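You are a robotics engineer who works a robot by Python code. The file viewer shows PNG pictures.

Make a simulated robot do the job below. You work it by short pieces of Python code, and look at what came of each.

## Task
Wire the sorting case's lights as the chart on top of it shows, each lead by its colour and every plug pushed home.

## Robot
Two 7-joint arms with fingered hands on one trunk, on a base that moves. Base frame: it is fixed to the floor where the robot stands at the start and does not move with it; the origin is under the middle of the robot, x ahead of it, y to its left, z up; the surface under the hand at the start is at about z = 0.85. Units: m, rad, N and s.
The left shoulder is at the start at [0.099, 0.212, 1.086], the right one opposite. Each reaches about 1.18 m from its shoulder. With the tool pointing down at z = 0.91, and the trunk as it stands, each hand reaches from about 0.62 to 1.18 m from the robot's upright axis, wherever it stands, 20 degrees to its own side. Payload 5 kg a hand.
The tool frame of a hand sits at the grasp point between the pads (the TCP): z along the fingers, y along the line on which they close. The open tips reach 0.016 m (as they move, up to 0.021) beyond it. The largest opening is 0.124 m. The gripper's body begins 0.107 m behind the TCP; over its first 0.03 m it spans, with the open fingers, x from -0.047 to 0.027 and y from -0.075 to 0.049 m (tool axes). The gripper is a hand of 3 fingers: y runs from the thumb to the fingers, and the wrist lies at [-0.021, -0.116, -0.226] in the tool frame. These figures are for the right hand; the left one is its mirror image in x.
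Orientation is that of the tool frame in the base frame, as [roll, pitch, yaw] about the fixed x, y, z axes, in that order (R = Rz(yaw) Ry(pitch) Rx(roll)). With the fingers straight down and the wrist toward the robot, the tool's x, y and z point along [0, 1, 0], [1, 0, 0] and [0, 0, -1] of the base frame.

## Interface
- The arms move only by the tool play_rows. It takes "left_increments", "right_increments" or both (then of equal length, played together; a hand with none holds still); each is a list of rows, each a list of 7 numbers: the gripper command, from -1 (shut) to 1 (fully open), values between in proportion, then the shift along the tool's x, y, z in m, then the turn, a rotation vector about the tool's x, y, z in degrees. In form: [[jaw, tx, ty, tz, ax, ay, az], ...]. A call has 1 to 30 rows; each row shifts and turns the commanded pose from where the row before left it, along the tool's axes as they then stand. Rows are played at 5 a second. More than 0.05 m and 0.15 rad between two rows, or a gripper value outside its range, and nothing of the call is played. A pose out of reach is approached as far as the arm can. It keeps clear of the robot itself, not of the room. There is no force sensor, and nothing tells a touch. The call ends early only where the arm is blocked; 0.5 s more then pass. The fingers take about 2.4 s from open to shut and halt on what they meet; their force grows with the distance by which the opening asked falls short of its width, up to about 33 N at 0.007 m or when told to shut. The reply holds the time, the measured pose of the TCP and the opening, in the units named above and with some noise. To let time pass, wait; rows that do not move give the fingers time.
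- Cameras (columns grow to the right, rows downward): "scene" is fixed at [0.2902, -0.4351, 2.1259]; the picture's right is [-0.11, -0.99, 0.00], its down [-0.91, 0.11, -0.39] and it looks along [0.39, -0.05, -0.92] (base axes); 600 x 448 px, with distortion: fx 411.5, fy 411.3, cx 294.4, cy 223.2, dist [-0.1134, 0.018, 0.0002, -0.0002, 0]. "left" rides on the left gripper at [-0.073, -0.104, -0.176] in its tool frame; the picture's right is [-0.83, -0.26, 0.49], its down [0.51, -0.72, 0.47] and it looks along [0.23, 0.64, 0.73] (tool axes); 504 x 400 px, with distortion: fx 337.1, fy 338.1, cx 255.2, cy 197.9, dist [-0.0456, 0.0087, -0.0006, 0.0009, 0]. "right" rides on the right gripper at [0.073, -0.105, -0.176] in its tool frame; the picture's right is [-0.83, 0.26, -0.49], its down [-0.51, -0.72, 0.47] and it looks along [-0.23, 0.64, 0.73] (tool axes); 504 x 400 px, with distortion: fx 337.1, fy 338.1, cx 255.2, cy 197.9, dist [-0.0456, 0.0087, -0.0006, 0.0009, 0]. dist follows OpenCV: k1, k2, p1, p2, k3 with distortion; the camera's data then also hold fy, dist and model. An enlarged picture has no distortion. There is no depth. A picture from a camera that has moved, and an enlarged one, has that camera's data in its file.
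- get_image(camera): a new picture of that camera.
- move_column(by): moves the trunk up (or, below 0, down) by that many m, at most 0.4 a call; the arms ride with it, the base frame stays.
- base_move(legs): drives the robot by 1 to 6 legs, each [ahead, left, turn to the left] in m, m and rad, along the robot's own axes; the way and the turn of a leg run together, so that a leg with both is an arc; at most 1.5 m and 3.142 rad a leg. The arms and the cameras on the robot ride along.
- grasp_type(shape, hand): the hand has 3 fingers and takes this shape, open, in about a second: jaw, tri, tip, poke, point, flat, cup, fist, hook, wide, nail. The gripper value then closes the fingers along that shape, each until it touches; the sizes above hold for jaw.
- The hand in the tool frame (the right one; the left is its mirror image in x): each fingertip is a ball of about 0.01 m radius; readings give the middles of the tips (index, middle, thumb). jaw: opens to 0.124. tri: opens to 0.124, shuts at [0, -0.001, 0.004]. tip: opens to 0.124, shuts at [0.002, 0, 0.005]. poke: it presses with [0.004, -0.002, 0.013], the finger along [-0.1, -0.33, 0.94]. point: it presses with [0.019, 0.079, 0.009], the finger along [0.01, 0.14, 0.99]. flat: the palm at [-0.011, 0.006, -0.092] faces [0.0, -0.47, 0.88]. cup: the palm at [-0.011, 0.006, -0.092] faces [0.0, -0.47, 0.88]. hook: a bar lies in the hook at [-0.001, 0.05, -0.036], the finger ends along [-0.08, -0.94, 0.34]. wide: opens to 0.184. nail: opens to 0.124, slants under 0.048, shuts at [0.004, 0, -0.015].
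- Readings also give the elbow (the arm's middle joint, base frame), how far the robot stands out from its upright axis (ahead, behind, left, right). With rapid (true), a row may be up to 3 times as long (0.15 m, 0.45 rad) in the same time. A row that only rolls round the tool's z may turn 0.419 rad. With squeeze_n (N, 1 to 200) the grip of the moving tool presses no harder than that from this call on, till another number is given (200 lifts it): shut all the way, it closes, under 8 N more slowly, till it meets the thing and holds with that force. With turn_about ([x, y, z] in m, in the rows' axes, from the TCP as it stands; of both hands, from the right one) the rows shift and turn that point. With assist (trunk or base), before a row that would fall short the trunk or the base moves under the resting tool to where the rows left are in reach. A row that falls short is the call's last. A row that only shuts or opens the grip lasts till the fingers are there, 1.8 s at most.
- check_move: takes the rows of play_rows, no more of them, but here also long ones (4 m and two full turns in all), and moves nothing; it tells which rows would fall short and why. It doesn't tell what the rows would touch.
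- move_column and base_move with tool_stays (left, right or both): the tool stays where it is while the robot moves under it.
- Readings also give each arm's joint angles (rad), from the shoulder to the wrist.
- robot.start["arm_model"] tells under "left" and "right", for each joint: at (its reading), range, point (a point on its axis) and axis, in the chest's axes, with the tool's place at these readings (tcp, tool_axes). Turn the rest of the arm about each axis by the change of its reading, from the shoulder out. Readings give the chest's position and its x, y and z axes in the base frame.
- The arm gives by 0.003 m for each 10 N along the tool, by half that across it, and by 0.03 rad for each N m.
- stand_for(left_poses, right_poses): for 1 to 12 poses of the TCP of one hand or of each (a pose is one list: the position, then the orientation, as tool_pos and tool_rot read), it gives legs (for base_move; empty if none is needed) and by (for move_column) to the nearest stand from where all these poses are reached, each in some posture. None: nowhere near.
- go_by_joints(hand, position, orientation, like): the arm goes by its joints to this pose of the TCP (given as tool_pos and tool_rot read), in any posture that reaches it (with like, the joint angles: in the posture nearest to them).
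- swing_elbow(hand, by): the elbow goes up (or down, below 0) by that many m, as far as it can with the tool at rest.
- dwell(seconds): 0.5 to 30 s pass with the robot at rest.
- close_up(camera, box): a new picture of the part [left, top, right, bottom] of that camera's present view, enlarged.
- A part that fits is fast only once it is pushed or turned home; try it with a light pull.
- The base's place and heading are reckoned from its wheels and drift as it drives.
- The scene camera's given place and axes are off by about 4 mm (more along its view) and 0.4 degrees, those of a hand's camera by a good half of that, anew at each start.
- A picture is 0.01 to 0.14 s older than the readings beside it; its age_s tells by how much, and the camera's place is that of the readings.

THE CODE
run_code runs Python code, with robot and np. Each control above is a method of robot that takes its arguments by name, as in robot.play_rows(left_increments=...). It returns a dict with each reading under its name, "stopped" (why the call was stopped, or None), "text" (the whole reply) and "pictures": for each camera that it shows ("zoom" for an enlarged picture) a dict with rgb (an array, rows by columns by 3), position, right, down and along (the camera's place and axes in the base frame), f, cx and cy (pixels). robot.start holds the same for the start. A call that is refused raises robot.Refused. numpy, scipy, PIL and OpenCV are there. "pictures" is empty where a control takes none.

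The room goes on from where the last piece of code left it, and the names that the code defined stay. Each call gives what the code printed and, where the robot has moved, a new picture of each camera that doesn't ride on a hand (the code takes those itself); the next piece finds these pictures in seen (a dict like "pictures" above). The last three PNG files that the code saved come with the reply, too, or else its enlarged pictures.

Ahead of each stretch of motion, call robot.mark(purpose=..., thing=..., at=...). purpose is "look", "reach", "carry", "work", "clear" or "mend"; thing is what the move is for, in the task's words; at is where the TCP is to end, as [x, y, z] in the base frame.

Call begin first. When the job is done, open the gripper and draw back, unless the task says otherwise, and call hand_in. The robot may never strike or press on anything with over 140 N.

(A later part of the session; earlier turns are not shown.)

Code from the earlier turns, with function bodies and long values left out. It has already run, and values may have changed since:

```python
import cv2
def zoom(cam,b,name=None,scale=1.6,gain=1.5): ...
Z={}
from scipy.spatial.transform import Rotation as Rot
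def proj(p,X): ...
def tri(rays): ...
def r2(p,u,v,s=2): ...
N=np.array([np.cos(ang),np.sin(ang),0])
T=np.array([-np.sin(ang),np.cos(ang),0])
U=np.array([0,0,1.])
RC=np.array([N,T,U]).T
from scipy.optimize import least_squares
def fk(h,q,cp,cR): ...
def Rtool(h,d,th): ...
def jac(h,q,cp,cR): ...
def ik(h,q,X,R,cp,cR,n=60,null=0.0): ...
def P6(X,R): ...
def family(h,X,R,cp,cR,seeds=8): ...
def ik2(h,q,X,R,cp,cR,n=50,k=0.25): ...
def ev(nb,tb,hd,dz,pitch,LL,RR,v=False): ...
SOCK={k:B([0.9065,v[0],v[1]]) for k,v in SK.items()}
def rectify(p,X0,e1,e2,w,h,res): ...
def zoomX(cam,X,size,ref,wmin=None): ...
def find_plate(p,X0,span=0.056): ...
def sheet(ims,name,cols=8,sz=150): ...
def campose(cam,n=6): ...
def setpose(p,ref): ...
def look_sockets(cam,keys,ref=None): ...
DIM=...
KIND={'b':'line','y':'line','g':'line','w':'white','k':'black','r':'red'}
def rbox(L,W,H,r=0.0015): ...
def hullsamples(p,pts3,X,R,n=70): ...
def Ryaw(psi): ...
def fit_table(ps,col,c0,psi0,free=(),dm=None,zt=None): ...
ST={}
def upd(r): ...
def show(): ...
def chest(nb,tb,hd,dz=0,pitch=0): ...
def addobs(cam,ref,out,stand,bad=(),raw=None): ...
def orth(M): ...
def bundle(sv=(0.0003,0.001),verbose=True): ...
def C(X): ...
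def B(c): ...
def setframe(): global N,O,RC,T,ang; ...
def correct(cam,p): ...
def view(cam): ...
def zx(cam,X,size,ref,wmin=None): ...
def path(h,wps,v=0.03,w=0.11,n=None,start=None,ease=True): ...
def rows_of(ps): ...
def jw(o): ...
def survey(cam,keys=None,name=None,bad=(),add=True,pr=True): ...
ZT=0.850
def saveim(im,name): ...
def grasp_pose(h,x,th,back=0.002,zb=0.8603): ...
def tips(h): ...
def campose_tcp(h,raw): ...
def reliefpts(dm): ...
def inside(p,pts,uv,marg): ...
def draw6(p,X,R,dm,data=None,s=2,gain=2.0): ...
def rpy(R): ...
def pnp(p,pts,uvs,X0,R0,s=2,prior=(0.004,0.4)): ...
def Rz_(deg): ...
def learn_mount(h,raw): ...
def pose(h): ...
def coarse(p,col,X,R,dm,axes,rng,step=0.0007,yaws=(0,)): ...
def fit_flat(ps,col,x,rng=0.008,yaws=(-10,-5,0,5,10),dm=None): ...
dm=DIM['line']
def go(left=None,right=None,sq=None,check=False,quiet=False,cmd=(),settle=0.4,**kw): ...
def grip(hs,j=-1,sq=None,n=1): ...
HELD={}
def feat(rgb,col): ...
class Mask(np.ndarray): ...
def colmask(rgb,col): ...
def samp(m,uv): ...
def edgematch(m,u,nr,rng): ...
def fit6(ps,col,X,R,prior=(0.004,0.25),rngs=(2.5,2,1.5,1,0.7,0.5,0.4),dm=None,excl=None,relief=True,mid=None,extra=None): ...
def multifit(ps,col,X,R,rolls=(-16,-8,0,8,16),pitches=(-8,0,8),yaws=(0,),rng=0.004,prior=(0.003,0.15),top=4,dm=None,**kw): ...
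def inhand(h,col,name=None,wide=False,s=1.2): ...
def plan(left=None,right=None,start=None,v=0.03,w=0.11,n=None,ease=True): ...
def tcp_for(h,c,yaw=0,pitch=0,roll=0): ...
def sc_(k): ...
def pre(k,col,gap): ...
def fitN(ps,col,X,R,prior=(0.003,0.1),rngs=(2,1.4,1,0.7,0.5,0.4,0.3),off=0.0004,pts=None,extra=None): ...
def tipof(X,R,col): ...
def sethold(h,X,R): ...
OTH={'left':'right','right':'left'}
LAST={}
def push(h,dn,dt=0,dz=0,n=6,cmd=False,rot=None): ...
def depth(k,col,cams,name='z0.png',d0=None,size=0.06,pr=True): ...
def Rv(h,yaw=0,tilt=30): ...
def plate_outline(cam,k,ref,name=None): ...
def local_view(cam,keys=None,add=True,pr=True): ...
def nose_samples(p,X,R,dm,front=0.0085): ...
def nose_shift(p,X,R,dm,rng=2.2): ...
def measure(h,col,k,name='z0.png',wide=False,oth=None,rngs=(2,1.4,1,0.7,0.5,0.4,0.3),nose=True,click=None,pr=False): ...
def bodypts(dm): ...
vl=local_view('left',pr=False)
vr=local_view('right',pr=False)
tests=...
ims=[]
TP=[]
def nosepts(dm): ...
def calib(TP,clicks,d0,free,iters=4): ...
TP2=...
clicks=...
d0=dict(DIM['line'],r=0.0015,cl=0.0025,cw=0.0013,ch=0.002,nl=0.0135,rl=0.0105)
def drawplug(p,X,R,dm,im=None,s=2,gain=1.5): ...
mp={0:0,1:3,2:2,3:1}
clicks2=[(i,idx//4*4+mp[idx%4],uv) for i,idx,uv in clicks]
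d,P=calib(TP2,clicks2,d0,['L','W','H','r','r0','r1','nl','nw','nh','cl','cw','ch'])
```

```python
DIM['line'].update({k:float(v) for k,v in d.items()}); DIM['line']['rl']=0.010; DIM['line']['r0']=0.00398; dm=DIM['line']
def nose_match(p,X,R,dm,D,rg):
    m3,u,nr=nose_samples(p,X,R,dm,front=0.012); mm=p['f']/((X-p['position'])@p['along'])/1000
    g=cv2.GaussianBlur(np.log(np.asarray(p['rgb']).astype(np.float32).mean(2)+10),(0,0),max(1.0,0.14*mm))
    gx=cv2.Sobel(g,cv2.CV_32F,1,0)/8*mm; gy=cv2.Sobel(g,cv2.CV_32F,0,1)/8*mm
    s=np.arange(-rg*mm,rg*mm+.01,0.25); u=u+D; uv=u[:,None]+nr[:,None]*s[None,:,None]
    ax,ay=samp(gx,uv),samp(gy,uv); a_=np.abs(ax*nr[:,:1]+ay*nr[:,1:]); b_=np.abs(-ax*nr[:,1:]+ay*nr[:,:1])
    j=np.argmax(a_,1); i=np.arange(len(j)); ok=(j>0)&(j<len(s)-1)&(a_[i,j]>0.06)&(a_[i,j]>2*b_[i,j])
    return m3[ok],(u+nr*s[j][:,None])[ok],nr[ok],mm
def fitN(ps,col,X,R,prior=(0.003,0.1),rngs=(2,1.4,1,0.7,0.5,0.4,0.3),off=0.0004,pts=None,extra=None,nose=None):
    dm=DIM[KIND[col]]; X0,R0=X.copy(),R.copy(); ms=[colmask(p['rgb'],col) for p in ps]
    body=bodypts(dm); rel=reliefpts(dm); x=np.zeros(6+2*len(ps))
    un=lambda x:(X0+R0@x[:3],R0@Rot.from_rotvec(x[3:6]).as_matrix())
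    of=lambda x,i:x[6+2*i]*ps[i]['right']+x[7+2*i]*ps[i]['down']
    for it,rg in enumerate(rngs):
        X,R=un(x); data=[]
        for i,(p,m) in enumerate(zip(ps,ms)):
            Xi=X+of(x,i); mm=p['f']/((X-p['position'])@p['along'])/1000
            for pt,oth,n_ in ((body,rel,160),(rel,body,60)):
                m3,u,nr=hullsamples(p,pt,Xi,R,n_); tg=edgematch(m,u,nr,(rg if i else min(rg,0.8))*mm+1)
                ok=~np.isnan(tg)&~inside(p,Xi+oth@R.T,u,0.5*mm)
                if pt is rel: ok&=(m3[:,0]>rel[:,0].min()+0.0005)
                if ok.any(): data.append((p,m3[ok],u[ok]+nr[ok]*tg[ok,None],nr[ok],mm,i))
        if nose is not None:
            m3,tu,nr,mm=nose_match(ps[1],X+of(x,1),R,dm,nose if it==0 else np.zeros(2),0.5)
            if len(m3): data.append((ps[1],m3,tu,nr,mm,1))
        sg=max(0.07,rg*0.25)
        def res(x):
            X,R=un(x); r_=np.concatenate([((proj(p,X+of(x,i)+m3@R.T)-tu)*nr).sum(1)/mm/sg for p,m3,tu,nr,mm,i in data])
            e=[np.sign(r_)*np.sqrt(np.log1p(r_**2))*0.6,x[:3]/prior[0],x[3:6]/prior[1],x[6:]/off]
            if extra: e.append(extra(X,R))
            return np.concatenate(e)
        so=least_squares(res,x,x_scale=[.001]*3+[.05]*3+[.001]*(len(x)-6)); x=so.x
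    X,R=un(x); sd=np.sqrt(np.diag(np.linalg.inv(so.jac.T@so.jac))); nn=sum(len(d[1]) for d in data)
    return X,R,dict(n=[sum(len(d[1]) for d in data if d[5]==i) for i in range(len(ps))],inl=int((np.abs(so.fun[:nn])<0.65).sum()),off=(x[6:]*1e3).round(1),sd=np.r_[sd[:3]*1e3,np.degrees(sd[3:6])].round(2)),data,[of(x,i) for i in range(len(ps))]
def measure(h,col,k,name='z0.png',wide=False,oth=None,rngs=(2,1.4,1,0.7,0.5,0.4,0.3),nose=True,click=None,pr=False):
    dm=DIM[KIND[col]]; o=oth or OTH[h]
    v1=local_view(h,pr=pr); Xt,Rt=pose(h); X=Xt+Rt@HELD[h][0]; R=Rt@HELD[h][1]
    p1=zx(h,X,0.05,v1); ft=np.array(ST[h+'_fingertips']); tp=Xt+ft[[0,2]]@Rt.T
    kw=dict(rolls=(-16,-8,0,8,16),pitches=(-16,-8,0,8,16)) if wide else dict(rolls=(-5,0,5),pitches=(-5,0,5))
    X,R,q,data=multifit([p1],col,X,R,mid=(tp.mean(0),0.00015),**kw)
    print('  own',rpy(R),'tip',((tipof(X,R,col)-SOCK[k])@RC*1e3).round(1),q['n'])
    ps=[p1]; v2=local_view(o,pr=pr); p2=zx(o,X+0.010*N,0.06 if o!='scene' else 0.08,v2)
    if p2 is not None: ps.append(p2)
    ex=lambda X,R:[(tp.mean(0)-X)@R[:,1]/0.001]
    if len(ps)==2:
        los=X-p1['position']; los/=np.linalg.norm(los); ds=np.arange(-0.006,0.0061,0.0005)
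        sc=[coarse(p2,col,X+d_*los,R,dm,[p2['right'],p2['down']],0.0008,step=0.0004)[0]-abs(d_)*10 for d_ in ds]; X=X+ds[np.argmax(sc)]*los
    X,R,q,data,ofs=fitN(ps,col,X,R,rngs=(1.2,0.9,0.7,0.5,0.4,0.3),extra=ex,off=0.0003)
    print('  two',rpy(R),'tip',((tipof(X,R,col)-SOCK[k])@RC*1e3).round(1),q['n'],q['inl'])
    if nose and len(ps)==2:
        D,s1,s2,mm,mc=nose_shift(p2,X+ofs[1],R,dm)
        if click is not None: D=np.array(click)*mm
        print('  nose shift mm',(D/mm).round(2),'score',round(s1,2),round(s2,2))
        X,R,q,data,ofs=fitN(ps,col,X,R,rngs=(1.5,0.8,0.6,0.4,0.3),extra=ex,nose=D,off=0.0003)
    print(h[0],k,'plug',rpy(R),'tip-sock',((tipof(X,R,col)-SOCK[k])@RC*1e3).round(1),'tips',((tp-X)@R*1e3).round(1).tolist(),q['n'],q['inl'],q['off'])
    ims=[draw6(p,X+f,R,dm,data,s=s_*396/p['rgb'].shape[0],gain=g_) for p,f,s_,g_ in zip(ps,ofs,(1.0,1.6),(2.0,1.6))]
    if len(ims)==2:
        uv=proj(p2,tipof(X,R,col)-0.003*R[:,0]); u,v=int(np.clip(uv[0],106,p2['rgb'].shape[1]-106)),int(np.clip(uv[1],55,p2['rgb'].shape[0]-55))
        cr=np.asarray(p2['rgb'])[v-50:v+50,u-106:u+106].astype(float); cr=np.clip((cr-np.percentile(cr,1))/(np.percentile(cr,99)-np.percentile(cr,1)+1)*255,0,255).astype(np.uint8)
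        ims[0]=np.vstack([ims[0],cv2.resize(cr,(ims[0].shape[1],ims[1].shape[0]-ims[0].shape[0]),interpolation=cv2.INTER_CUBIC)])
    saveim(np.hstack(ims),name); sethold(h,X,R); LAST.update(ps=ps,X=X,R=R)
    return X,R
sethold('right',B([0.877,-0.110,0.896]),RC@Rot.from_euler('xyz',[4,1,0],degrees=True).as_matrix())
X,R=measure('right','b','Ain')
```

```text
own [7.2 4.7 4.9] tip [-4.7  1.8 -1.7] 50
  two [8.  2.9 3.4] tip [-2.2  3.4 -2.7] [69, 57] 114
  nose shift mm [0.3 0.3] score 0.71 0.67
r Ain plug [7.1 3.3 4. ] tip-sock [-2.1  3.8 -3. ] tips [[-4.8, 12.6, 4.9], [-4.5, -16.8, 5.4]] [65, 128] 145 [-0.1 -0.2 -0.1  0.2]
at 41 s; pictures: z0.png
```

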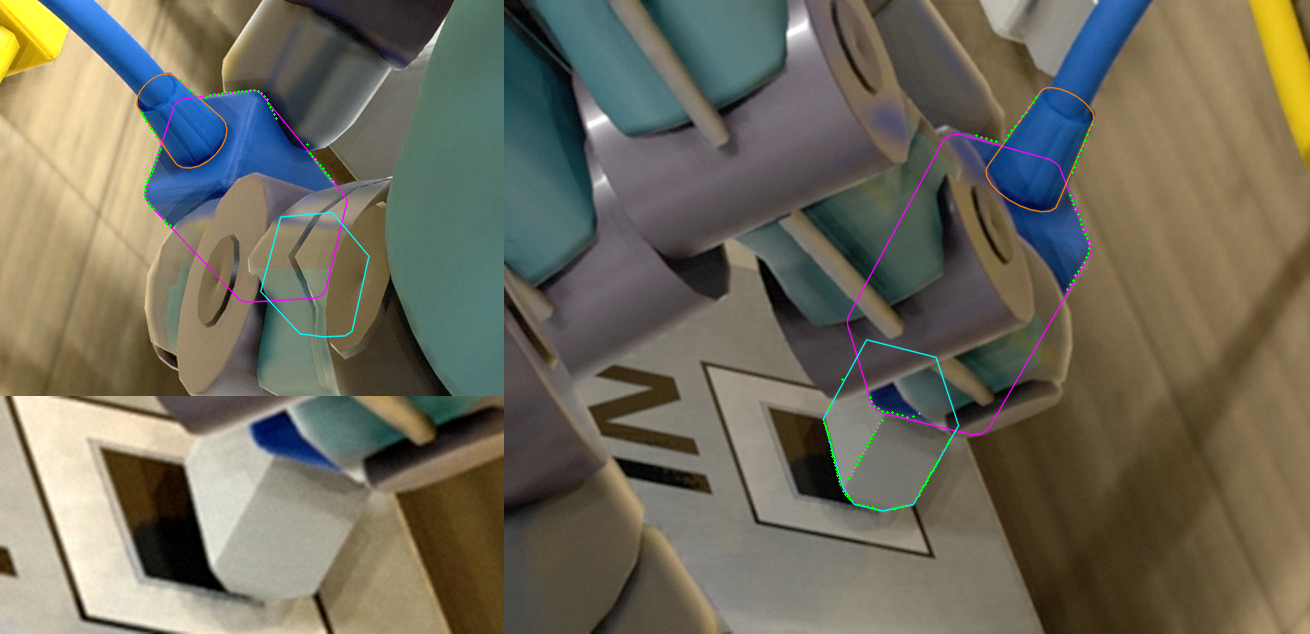

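```python
robot.mark(purpose='work',thing='blue plug into A IN',at=tcp_for('right',pre('Ain','b',-0.013))[0].tolist())
go(right=[tcp_for('right',pre('Ain','b',0.0025))],v=0.004,w=0.04)
X,R=measure('right','b','Ain')
```

```text
r 5 rows; err mm [ 0.5 -1.7  0.3] deg [0.47 0.08 0.18] open 0.009 q [ 1.18  0.31 -1.02  1.34  1.34 -0.96 -1.33] elb [ 0.39 -0.44  1.08]
  own [-2.4 -2.3 -2.2] tip [-6.7 -5.   4.5] 46
  two [-0.2 -0.2  0.3] tip [-2.8 -0.5  0.1] [65, 42] 76
  nose shift mm [0.3 0.3] score 0.64 0.57
r Ain plug [-1.3  0.1  0.8] tip-sock [-2.8  0.   0. ] tips [[-3.9, 11.2, 5.4], [-3.3, -18.7, 5.6]] [67, 105] 132 [-0.2 -0.1 -0.1  0.2]
at 43 s; pictures: scene, z0.png
```

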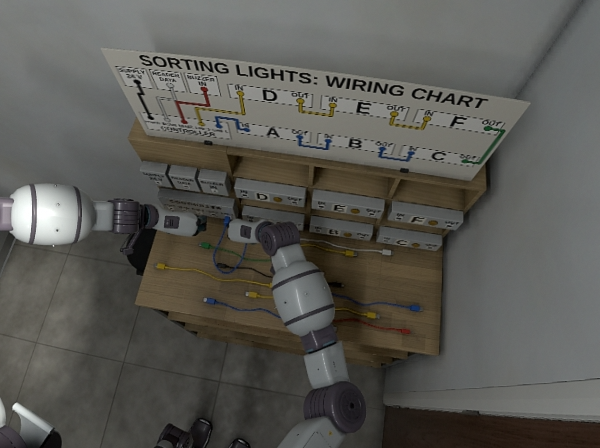

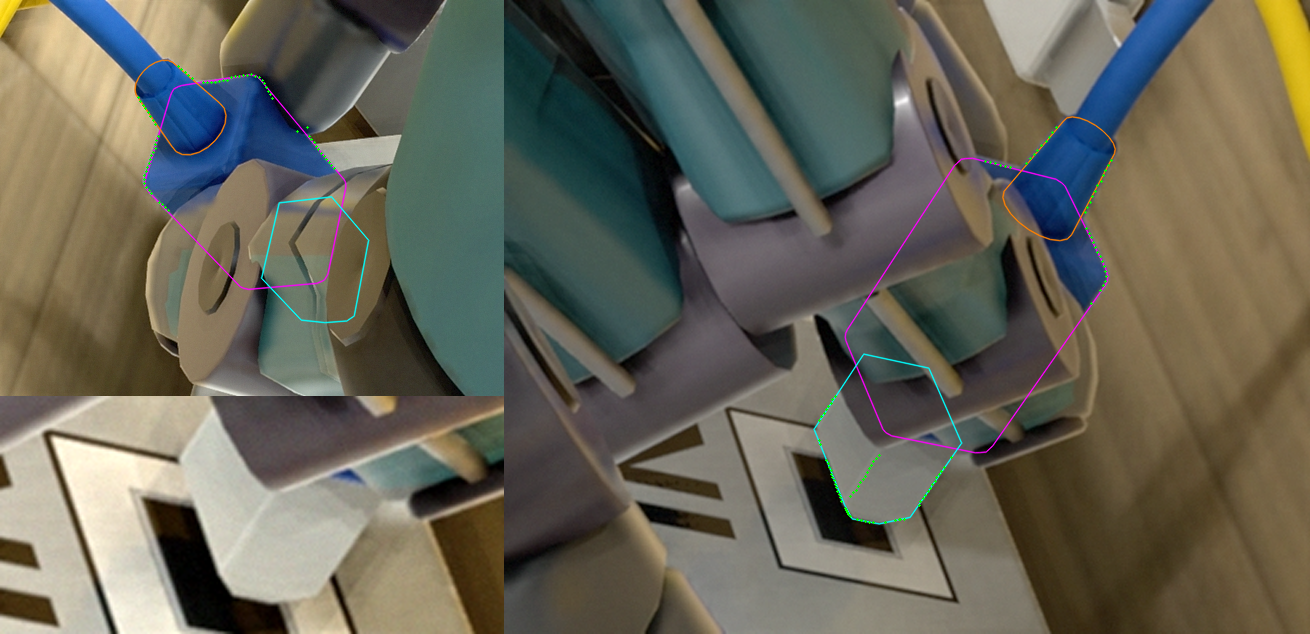

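```python
def insert(h,col,k,over=0.007,down=0.0012):
    dm=DIM[KIND[col]]; e=(tipof(LAST['X'],LAST['R'],col)-SOCK[k])@RC; X,R=pose(h)
    X1=X-e[1]*T-e[2]*U; dn=-e[0]
    wp=[(X1+max(dn-0.0012,0.0003)*N,R,None,0.002),(X1+(dn+0.004)*N,R,None,0.003),(X1+(dn+dm['nl']+over)*N-down*U,R,None,0.0035)]
    go(**{h:wp},ease=False); HOME[h]=(X1+(dn+dm['nl'])*N,R)
HOME={}
def depth(k,col,cams,name='z0.png',size=0.06):
    dm=DIM[KIND[col]]; R0_=RC.copy(); home=SOCK[k]-N*dm['L']/2; ps=[]
    for cam in cams:
        v_=local_view(cam,pr=False); p=zx(cam,home,size if cam!='scene' else 0.08,v_)
        if p is not None: ps.append(p)
    best=[]
    for roll in ((0,) if dm['nw']!=dm['nh'] else (-30,-20,-10,0,10,20,30,42)):
        R0_=RC@Rot.from_euler('x',roll,degrees=True).as_matrix()
        gs=np.arange(-0.002,dm['nl']+0.004,0.0004); tot=np.zeros(len(gs)); each=[]
        for p in ps:
            sc=np.array([coarse(p,col,home-g*N,R0_,dm,[p['right'],p['down']],0.0008,step=0.0004)[0] for g in gs]); tot+=sc; each.append(round(float(gs[np.argmax(np.convolve(sc,np.ones(5)/5,'same'))]*1e3),1))
        tot=np.convolve(tot,np.ones(5)/5,'same'); best.append((tot.max(),gs[np.argmax(tot)],R0_,each))
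    s_,g,R0_,each=max(best,key=lambda t:t[0])
    ex=lambda X,R:((X+R[:,0]*(dm['L']/2+dm['nl']/2)-SOCK[k])@RC)[1:]/0.0002
    X,R,q,data,ofs=fitN(ps,col,home-g*N,R0_,prior=(0.003,np.array([0.1 if dm['nw']==dm['nh'] else 0.015,0.015,0.015])),rngs=(0.8,0.6,0.4,0.3),extra=ex)
    gap=(SOCK[k]-X)@N-dm['L']/2
    print(k,'gap mm',round(gap*1e3,2),'each',each,rpy(R),q['n'],q['inl'],q['off'])
    ims=[draw6(p,X+f,R,dm,data,s=1.1*396/p['rgb'].shape[0],gain=1.7)[:434] for p,f in zip(ps,ofs)]
    if name: saveim(np.hstack(ims),name)
    return gap
insert('right','b','Ain')
g=depth('Ain','b',['left','right'])
```

```text
r 8 rows; err mm [-7.6  1.7  0.8] deg [-0.53  0.13 -0.26] open 0.0066 q [ 1.2   0.27 -1.02  1.27  1.34 -0.96 -1.36] elb [ 0.4  -0.42  1.08]
Ain gap mm 0.02 each [-0.8, 0.8] [-0.  -0.1  0.2] [49, 64] 84 [-0.1 -0.   0.2 -0.3]
at 45 s; pictures: scene, z0.png
```

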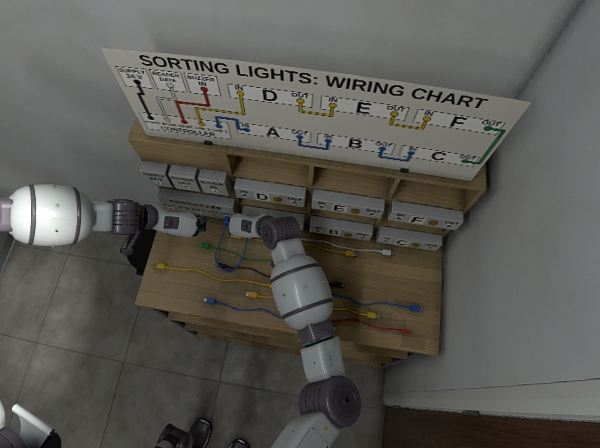

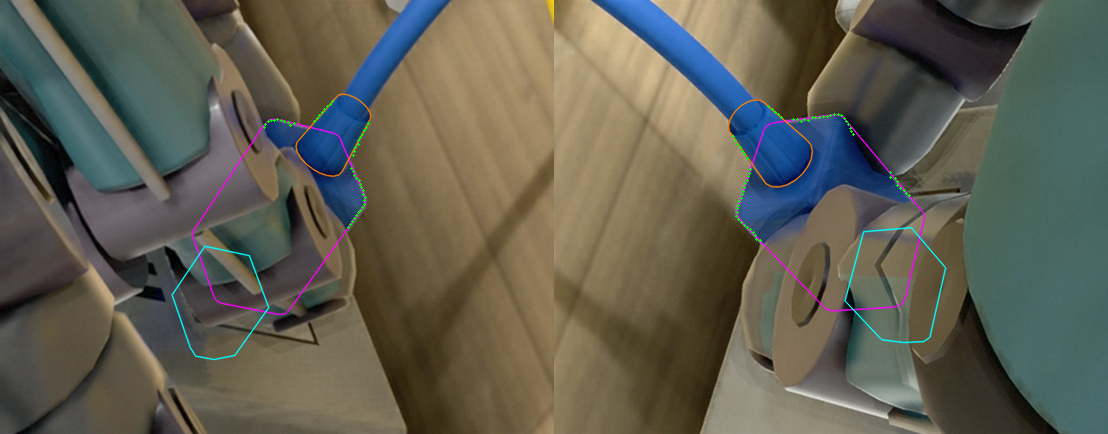

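```python
def pull(h,d=0.003):
    X,R=HOME[h]; go(**{h:[(X-d*N,R)]},v=0.005,cmd=(h,),ease=False)
pull('right')
g=depth('Ain','b',['left','right'],name=None)
vl=local_view('left',pr=False); vs=local_view('scene',pr=False); Xt,Rt=pose('right')
Xc=Xt+Rt@np.array([0,0.03,-0.05])
pa=zx('left',Xc,0.15,vl); pb=zx('scene',Xc,0.16,vs)
def grid_on(p,s,gain=1.7):
    im=cv2.resize(np.clip(255*(np.asarray(p['rgb'])/255.*gain)**0.8,0,255).astype(np.uint8),None,fx=s,fy=s,interpolation=cv2.INTER_CUBIC); return im
saveim(grid_on(pa,2),'z0.png'); saveim(grid_on(pb,2),'z1.png'); print(ST['right_fingertips'])
```

```text
r 3 rows; err mm [ 1.3  0.4 -0.9] deg [-0.55 -0.18 -0.36] open 0.0058 q [ 1.2   0.29 -1.03  1.31  1.34 -0.96 -1.34] elb [ 0.4  -0.43  1.08]
Ain gap mm 0.15 each [0.0, -0.4] [-1.2 -0.6  1. ] [44, 64] 70 [-0.  -0.1  0.   0.1]
[[0.0031, 0.013, 0.006], [-0.0113, -0.0019, -0.071], [-0.0004, -0.0159, 0.004]]
at 46 s; pictures: scene, z0.png, z1.png
```

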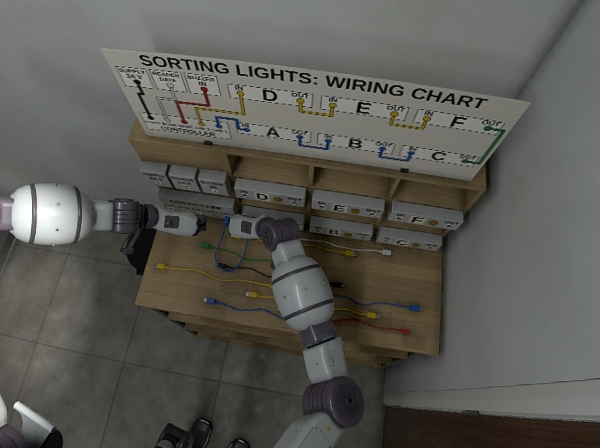

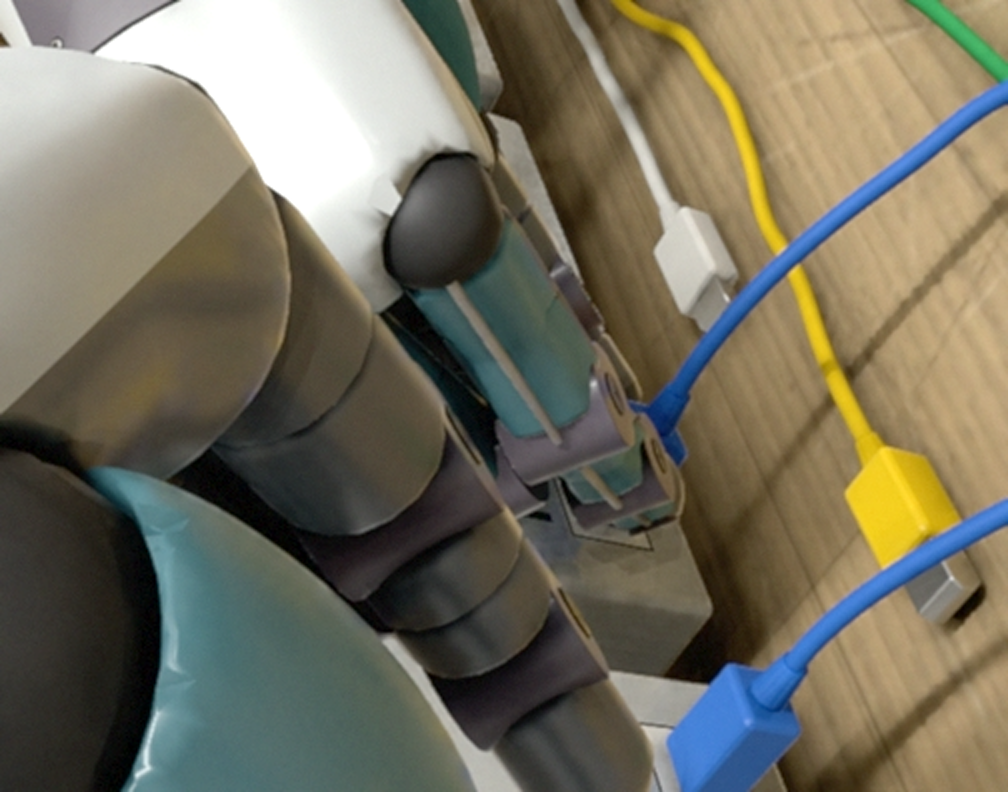

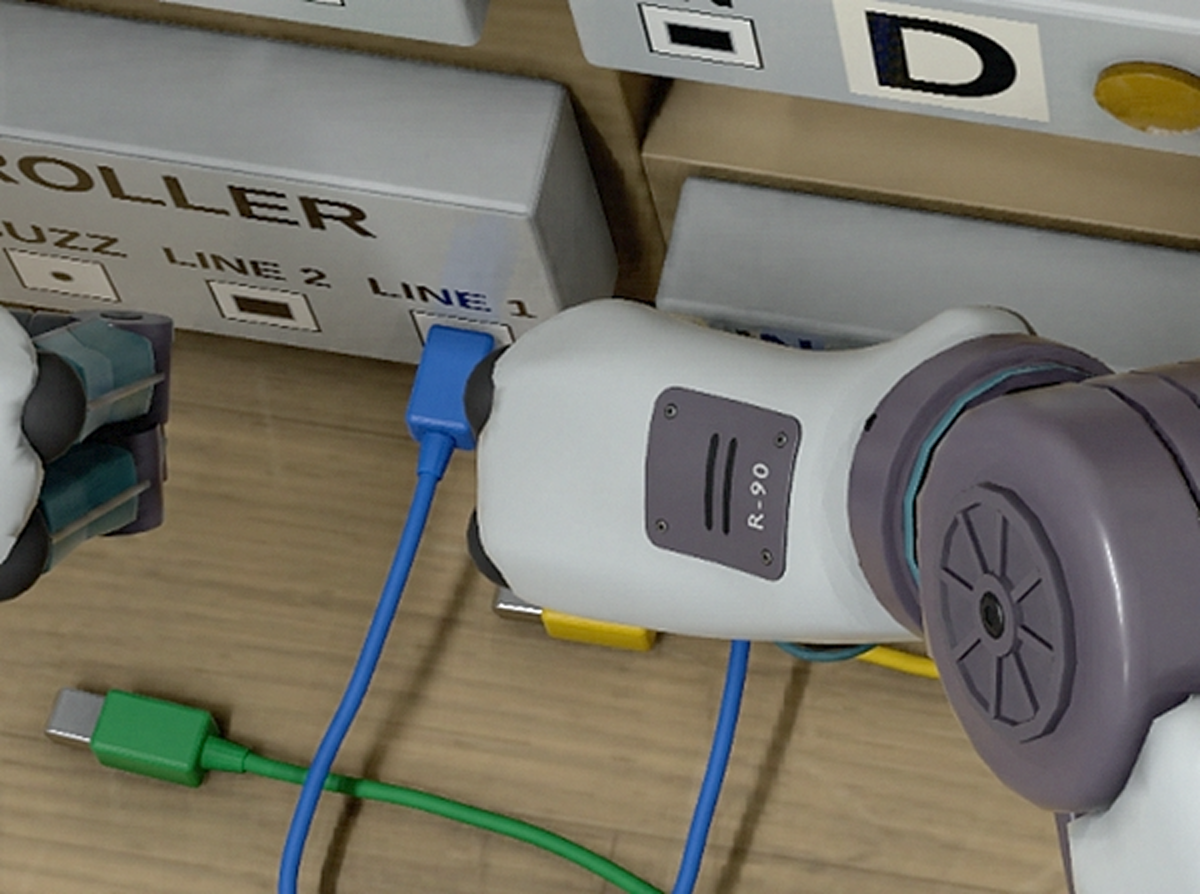

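```python
def ontoolx(r,x):
    o,d=r; o=Rt.T@(o-Xt); d=Rt.T@d; return (o+d*(x-o[0])/d[0]).round(4)
for x_ in(0.014,0.018,0.022): print(x_,'DIP',ontoolx(r2(pa,657,455),x_),'PIP',ontoolx(r2(pa,614,392),x_),'MCP',ontoolx(r2(pa,445,222),x_-0.008))
Xm,_=tri([r2(pa,445,222),r2(pb,505,540)]); print('MCP',Rt.T@(Xm-Xt),_)
Xl_,Rl_=pose('left')
for x_ in(0.028,0.032):
    o,d=r2(pb,122,316); o=Rl_.T@(o-Xl_); d=Rl_.T@d; print('middle PIP',o+d*(x_-o[0])/d[0])
robot.mark(purpose='clear',thing='blue plug in A IN',at=(Xt-0.04*Rt[:,2]).tolist())
grip(['right'],jw(0.03))
pz=zoom('scene',[150,205,330,340],'z0.png',2,1.8)
saveim(np.hstack([np.clip(view(h)['rgb']*1.6,0,255).astype(np.uint8) for h in('left','right')]),'z1.png')
```

```text
0.014 DIP [ 0.014   0.0268 -0.0127] PIP [ 0.014   0.0195 -0.0273] MCP [ 0.006   0.001  -0.0709]
0.018 DIP [ 0.018   0.0415 -0.0274] PIP [ 0.018   0.0347 -0.0411] MCP [ 0.01    0.0155 -0.0809]
0.022 DIP [ 0.022   0.0562 -0.0421] PIP [ 0.022   0.0499 -0.0549] MCP [ 0.014   0.03   -0.0908]
MCP [ 0.0166  0.0404 -0.0978] [np.float64(0.00026338734088284714), np.float64(0.0002633873408827107)]
middle PIP [ 0.028   0.0419 -0.0481]
middle PIP [ 0.032   0.0507 -0.0776]
r open 0.0292 tips [0.0006, 0.0253, 0.006] [0.0001, -0.0263, 0.0028] dev [ 0.1  0.4 -1.1]
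at 48 s; pictures: scene, z0.png, z1.png
```

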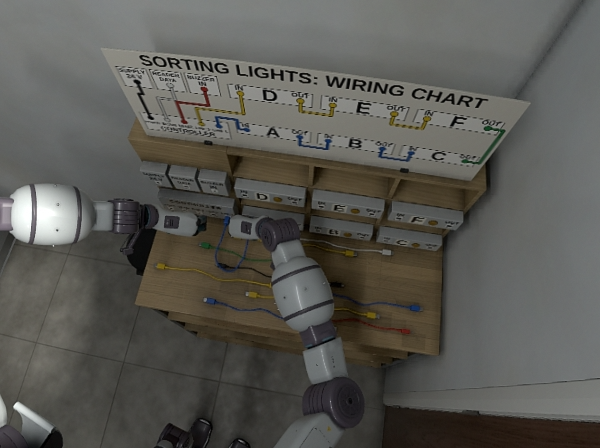

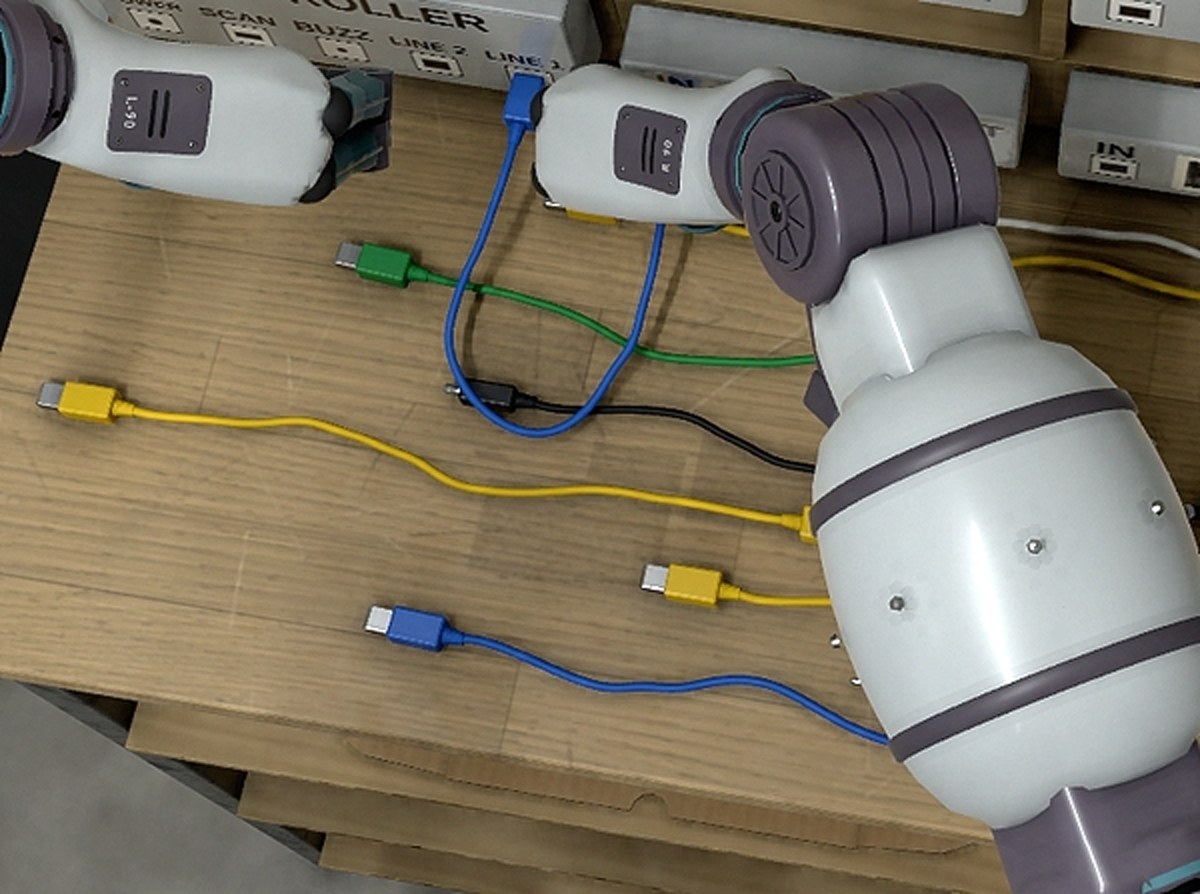

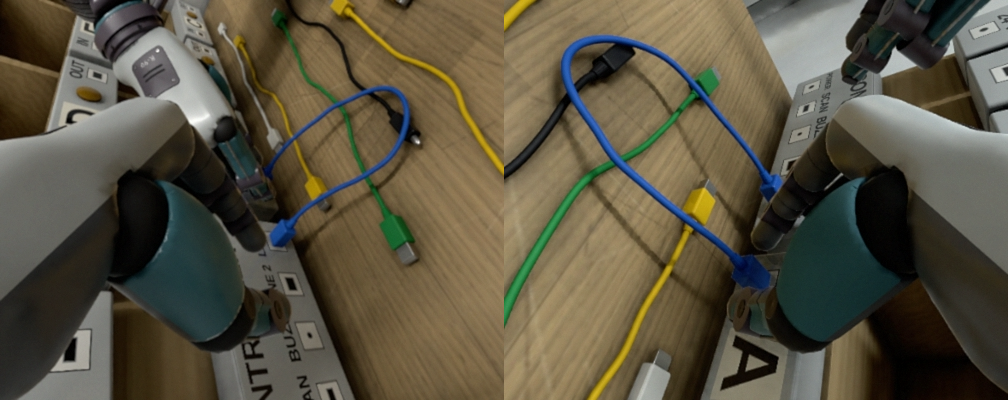

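```python
def topmap(ps,n0,n1,t0,t1,z=0.853,res=0.0005,name='z0.png',gain=1.8):
    X0=B([(n0+n1)/2,(t0+t1)/2,z]); acc=None
    for p in ps:
        im,xs,ys=rectify(p,X0,-T,-N,t1-t0,n1-n0,res); acc=im if acc is None else np.where((acc.sum(2,keepdims=True)>25),acc,im)
    im=np.clip(acc*gain,0,255).astype(np.uint8)
    for t_ in np.arange(np.ceil(t0/0.05)*0.05,t1,0.05):
        u=int((t1-t_)/res); cv2.line(im,(u,0),(u,8),(0,255,255),1); cv2.putText(im,f'{t_:.2f}',(u-16,20),0,0.38,(0,255,255),1)
        for n_ in np.arange(np.ceil(n0/0.05)*0.05,n1,0.05): cv2.drawMarker(im,(u,int((n1-n_)/res)),(0,255,255),cv2.MARKER_CROSS,5)
    for n_ in np.arange(np.ceil(n0/0.05)*0.05,n1,0.05): cv2.putText(im,f'{n_:.2f}',(2,int((n1-n_)/res)+4),0,0.38,(0,255,255),1)
    saveim(im,name)
topmap([correct('scene',Z[1]),correct('scene',Z[0])],0.76,0.91,-0.62,-0.03,res=0.00045)
```

```text
at 48 s; pictures: z0.png
```

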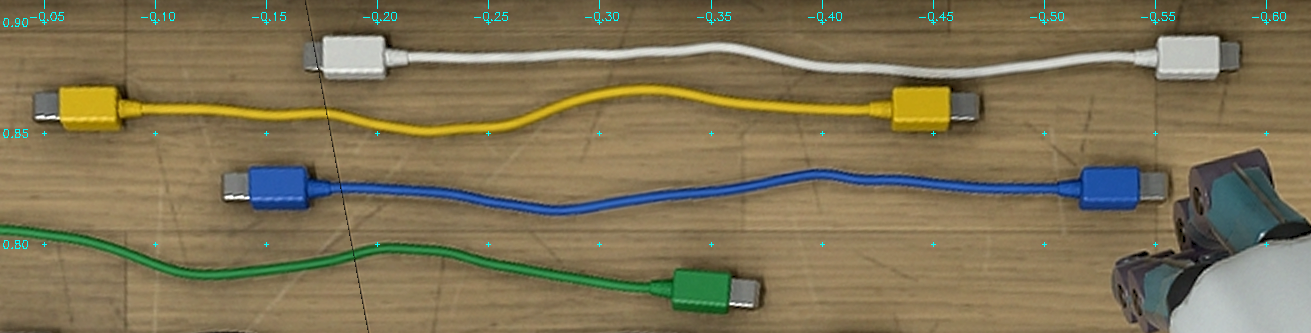

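```python
def Rgrasp(h,psi,tilt=30,rho=5):
    R=Rtool(h,Ryaw(psi)[:,0],np.radians(tilt)); ax=np.cross(R[:,1],U)
    return Rot.from_rotvec(ax/np.linalg.norm(ax)*np.radians(rho)).as_matrix()@R
def grasp_pose(h,x,back=0.002,zb=0.862,tilt=30,rho=5,side=0):
    d=Ryaw(x[2])[:,0]; R=Rgrasp(h,x[2],tilt,rho); yh=R[:,1]*[1,1,0]
    Xb=B([x[0],x[1],zb])-back*d+side*yh/np.linalg.norm(yh)
    return Xb-R@np.array([0,-0.0005,0.0045]),R
xR=np.array([0.860,-0.4444,-np.pi/2+0.01])
XgR,RgR=grasp_pose('right',xR,back=0.003,side=-0.031,rho=4)
X,R=pose('right'); XL,RL=pose('left')
robot.mark(purpose='reach',thing='yellow lead, right plug',at=XgR.tolist())
WR=[(X-0.04*R[:,2],R),(B([0.80,-0.27,0.98]),Rv('right',-40)),(B([0.812,-0.41,0.93]),Rgrasp('right',-np.radians(85)),jw(0.07)),(XgR+0.035*U+0.008*T-0.004*N,RgR,jw(0.08))]
WL=[(XL+0.002*U,RL),(B([0.81,0.01,0.99]),Rv('left',30)),(B([0.80,-0.07,0.985]),Rv('left',65)),(B([0.80,-0.10,0.98]),Rgrasp('left',np.radians(78)))]
go(left=WL,right=WR,check=True)
go(left=WL,right=WR); print(tips('right'))
def flat(h,col,x,name='z0.png',cams=None,rng=0.008,yaws=(-10,-5,0,5,10),size=0.075):
    dm=DIM[KIND[col]]; ps=[]
    for cam in cams or [h]:
        p=zx(cam,B([x[0],x[1],ZT+dm['H']/2]),size,local_view(cam,pr=False))
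        if p is not None: ps.append(p)
    x,X,R,q,data=fit_flat(ps,col,x,rng=rng,yaws=yaws); print('flat',col,x[:2],np.degrees(x[2]).round(1),q['n'],q['sc'])
    if name: saveim(np.hstack([draw6(p,X,R,dm,data,s=1.3*396/p['rgb'].shape[0],gain=1.7)[:514] for p in ps]),name)
    return x
xR=flat('right','y',xR,cams=['right','scene'])
```

```text
21 rows: every row is in reach
left fingertips at the last pose, as now bent (base frame): [[0.767, -0.321, 0.977], [0.728, -0.322, 1.034], [0.722, -0.297, 0.974]]
right fingertips at the last pose, as now bent (base frame): [[0.705, -0.642, 0.897], [0.678, -0.612, 0.96], [0.656, -0.629, 0.896]]
l 21 rows; err mm [-0.2 -1.1 -1.1] deg [ 0.02 -0.06 -0.27] open 0.0285 q [ 1.75  0.51 -1.83  1.84  0.62 -1.69  1.34] elb [0.64 0.26 1.3 ]
r 21 rows; err mm [-0.6  2.7 -0.7] deg [0.31 0.23 0.22] open 0.0783 q [ 0.97  0.49 -0.8   1.59  0.11 -1.29  0.29] elb [ 0.28 -0.5   1.03]
[[ 0.8736 -0.4308  0.8993]
 [ 0.8165 -0.4123  0.9548]
 [ 0.7745 -0.4312  0.894 ]]
flat y [ 0.8597 -0.4443] -90.2 173 0.99
at 52 s; pictures: scene, z0.png
```

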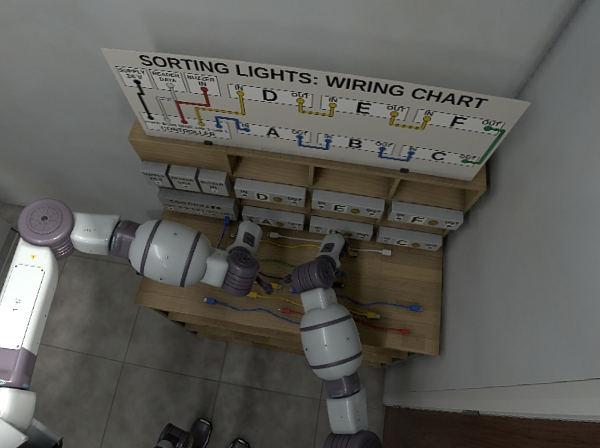

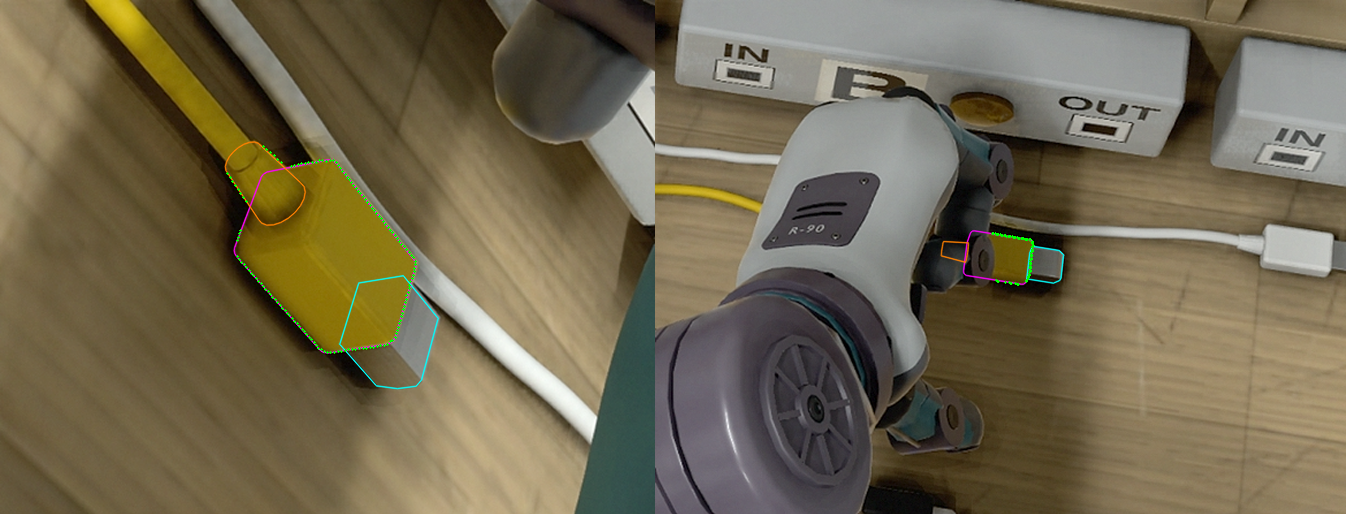

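```python
XgR,RgR=grasp_pose('right',xR,back=0.003,side=-0.0295,rho=4)
go(right=[(XgR+0.016*U+0.001*T,RgR,None,0.015),(XgR+0.003*U,RgR,None,0.008)]); print(tips('right'))
go(right=[(XgR+0.003*U,RgR,jw(0.06)),(XgR,RgR,jw(0.03))],n=7,ease=False); print(tips('right'))
xR=flat('right','y',[0.835,-0.444,-np.pi/2],rng=0.012,yaws=(-30,-20,-10,0,10,20,30))
```

```text
r 4 rows; err mm [-0.3 -1.1  1. ] deg [-0.22  0.18  0.17] open 0.0799 q [ 0.96  0.48 -0.82  1.53  0.08 -1.23  0.31] elb [ 0.28 -0.5   1.02]
[[ 0.8792 -0.4428  0.8691]
 [ 0.8223 -0.423   0.9244]
 [ 0.7795 -0.4421  0.8637]]
r 7 rows; err mm [ 1.9 -0.8  1.2] deg [-0.17 -0.26 -0.36] open 0.0265 q [ 0.96  0.48 -0.82  1.53  0.07 -1.23  0.33] elb [ 0.29 -0.49  1.02]
[[ 0.855  -0.4411  0.8633]
 [ 0.8235 -0.4221  0.9226]
 [ 0.8103 -0.4422  0.8638]]
flat y [ 0.8323 -0.4423] -98.4 93 0.71
at 56 s; pictures: scene, z0.png
```

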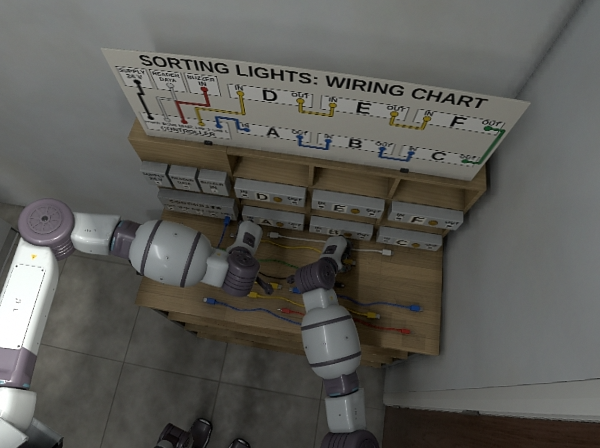

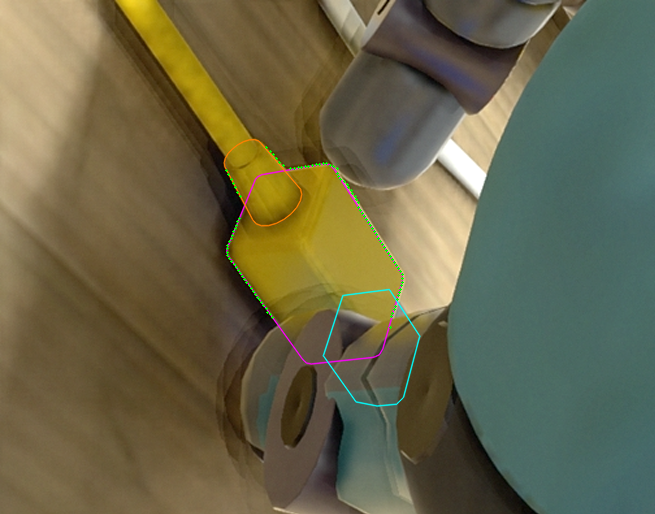

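```python
def take(h,col,x,back=0.002,zb=0.8615,rho=5,sq=None,pre_open=None,tilt=30):
    dm=DIM[KIND[col]]; Xg,Rg=grasp_pose(h,x,back=back,zb=zb,rho=rho,tilt=tilt); X,R=pose(h); j=None if pre_open is None else jw(pre_open)
    wp=[(Xg,Rg,j,0.008)]
    if X[2]-Xg[2]>0.015: wp=[(Xg+0.013*U,Rg,j,0.016)]+wp
    go(**{h:wp}); print(tips(h)[[0,2]].round(4).tolist())
    grip([h],sq=sq); Xt,Rt=pose(h); tp=tips(h)[[0,2]]; print(tp.round(4).tolist())
    Xp=B([x[0],x[1],ZT+dm['H']/2+0.001]); Rp_=Ryaw(x[2]); Xp=Xp+Rp_[:,1]*((B(tp.mean(0))-Xp)@Rp_[:,1]); sethold(h,Xp,Rp_)
take('right','y',xR+[0,0,0.03])
X,R,p,im=inhand('right','y',name='z0.png',wide=False)
```

```text
r 1 rows; err mm [ 0.5 -0.9  2. ] deg [0.3  0.18 0.21] open 0.0294 q [ 0.96  0.44 -0.8   1.5   0.01 -1.3   0.4 ] elb [ 0.3  -0.48  1.02]
[[0.8582, -0.4428, 0.8641], [0.805, -0.4414, 0.8636]]
r open 0.0076 tips [0.0041, 0.0127, 0.0046] [-0.0081, -0.0144, 0.0019] dev [-0.   0.1  2.4]
[[0.8462, -0.4382, 0.863], [0.8176, -0.4442, 0.8689]]
r plug [ 0.831  -0.4416  0.8613] [-12.9   0.8 -79.6] tips in plug [[-0.6, 14.8, 5.2], [0.0, -15.0, 4.4]] {'n': 67, 'med': 0.021, 'sd': array([0.16, 0.16, 0.14, 0.25, 0.17, 0.17])}
at 58 s; pictures: scene, z0.png
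```

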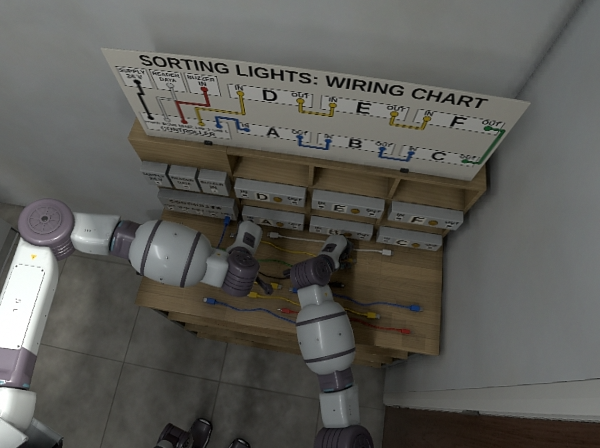

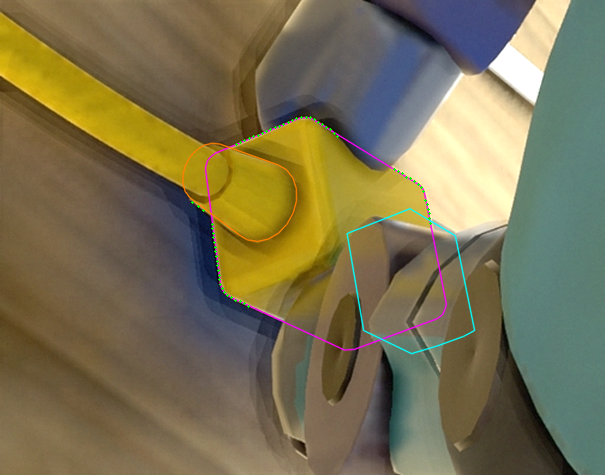

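```python
grip(['right'],sq=18); print(tips('right')[[0,2]])
X,R,p,im=inhand('right','y',name='z0.png',wide=False)
```

```text
r open 0.0079 tips [0.0102, 0.0105, 0.0052] [-0.005, -0.0155, 0.0031] dev [-0.4  0.2  0.7]
[[ 0.8445 -0.4329  0.8575]
 [ 0.8166 -0.4419  0.8645]]
r plug [ 0.8305 -0.4403  0.8574] [ -1.1   0.9 -91.5] tips in plug [[-7.7, 13.9, 0.3], [1.9, -14.0, 6.9]] {'n': 68, 'med': 0.021, 'sd': array([0.18, 0.09, 0.09, 0.31, 0.18, 0.23])}
at 59 s; pictures: scene, z0.png
```

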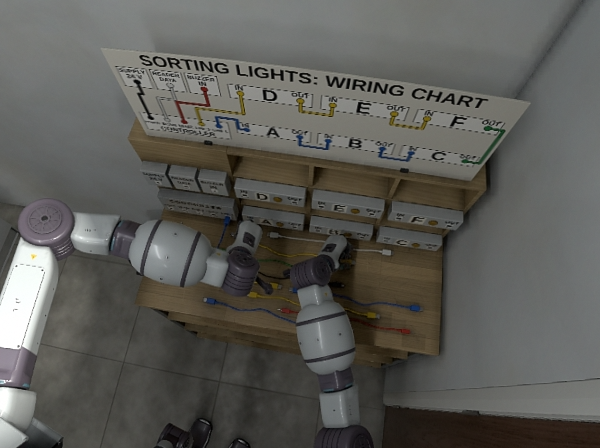

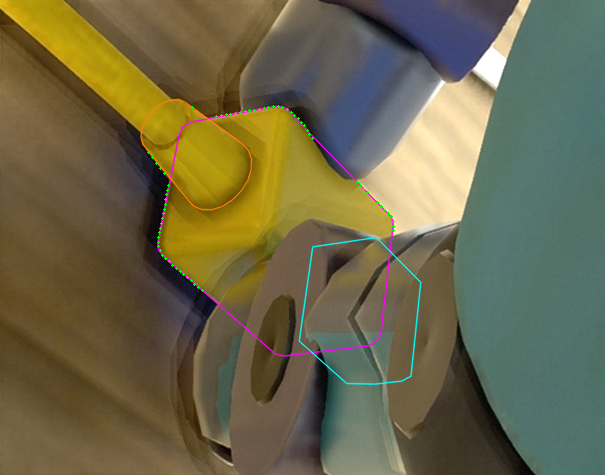

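```python
robot.mark(purpose='carry',thing='yellow lead, drawn out from under the blue loop',at=B([0.775,-0.56,0.90]).tolist())
WR=[tcp_for('right',[0.828,-0.445,0.875],-92),tcp_for('right',[0.795,-0.50,0.895],-100),tcp_for('right',[0.775,-0.555,0.895],-100)]
go(right=WR,v=0.022)
X,R,p,im=inhand('right','y',name='z1.png',wide=False); print(ST['right_fingertips'])
rs=view('scene'); 
def scenemap(n0=0.58,n1=0.92,t0=-0.76,t1=0.22,res=0.00075,name='z0.png',z=0.856):
    rs=view('scene'); ps=[]
    for tc in np.linspace(t1-0.14,t0+0.14,max(1,int(np.ceil((t1-t0)/0.26)))) if t1-t0>0.3 else [(t0+t1)/2]:
        ps.append(zx('scene',B([(n0+n1)/2,tc,z]),max(n1-n0,0.25)*1.05,rs))
    topmap(ps+[rs],n0,n1,t0,t1,z=z,res=res,name=name)
scenemap()
saveim(np.hstack([np.clip(view(h)['rgb']*1.6,0,255).astype(np.uint8) for h in('left','right')]),'z2.png')
```

```text
r 8 rows; err mm [ 1.  -1.3 -3.4] deg [-0.15  0.25  0.17] open 0.0095 q [ 0.92  0.59 -0.7   1.6   0.03 -1.35  0.43] elb [ 0.24 -0.53  1.03]
r plug [ 0.7763 -0.5559  0.8908] [   2.8   -1.5 -107.6] tips in plug [[-2.3, 16.5, 4.5], [1.0, -16.9, 5.1]] {'n': 59, 'med': 0.045, 'sd': array([0.17, 0.1 , 0.11, 0.37, 0.52, 0.48])}
[[0.0024, 0.0144, 0.0053], [-0.0131, -0.0028, -0.071], [-0.0004, -0.019, 0.004]]
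at 62 s; pictures: scene, z1.png, z0.png, z2.png
```

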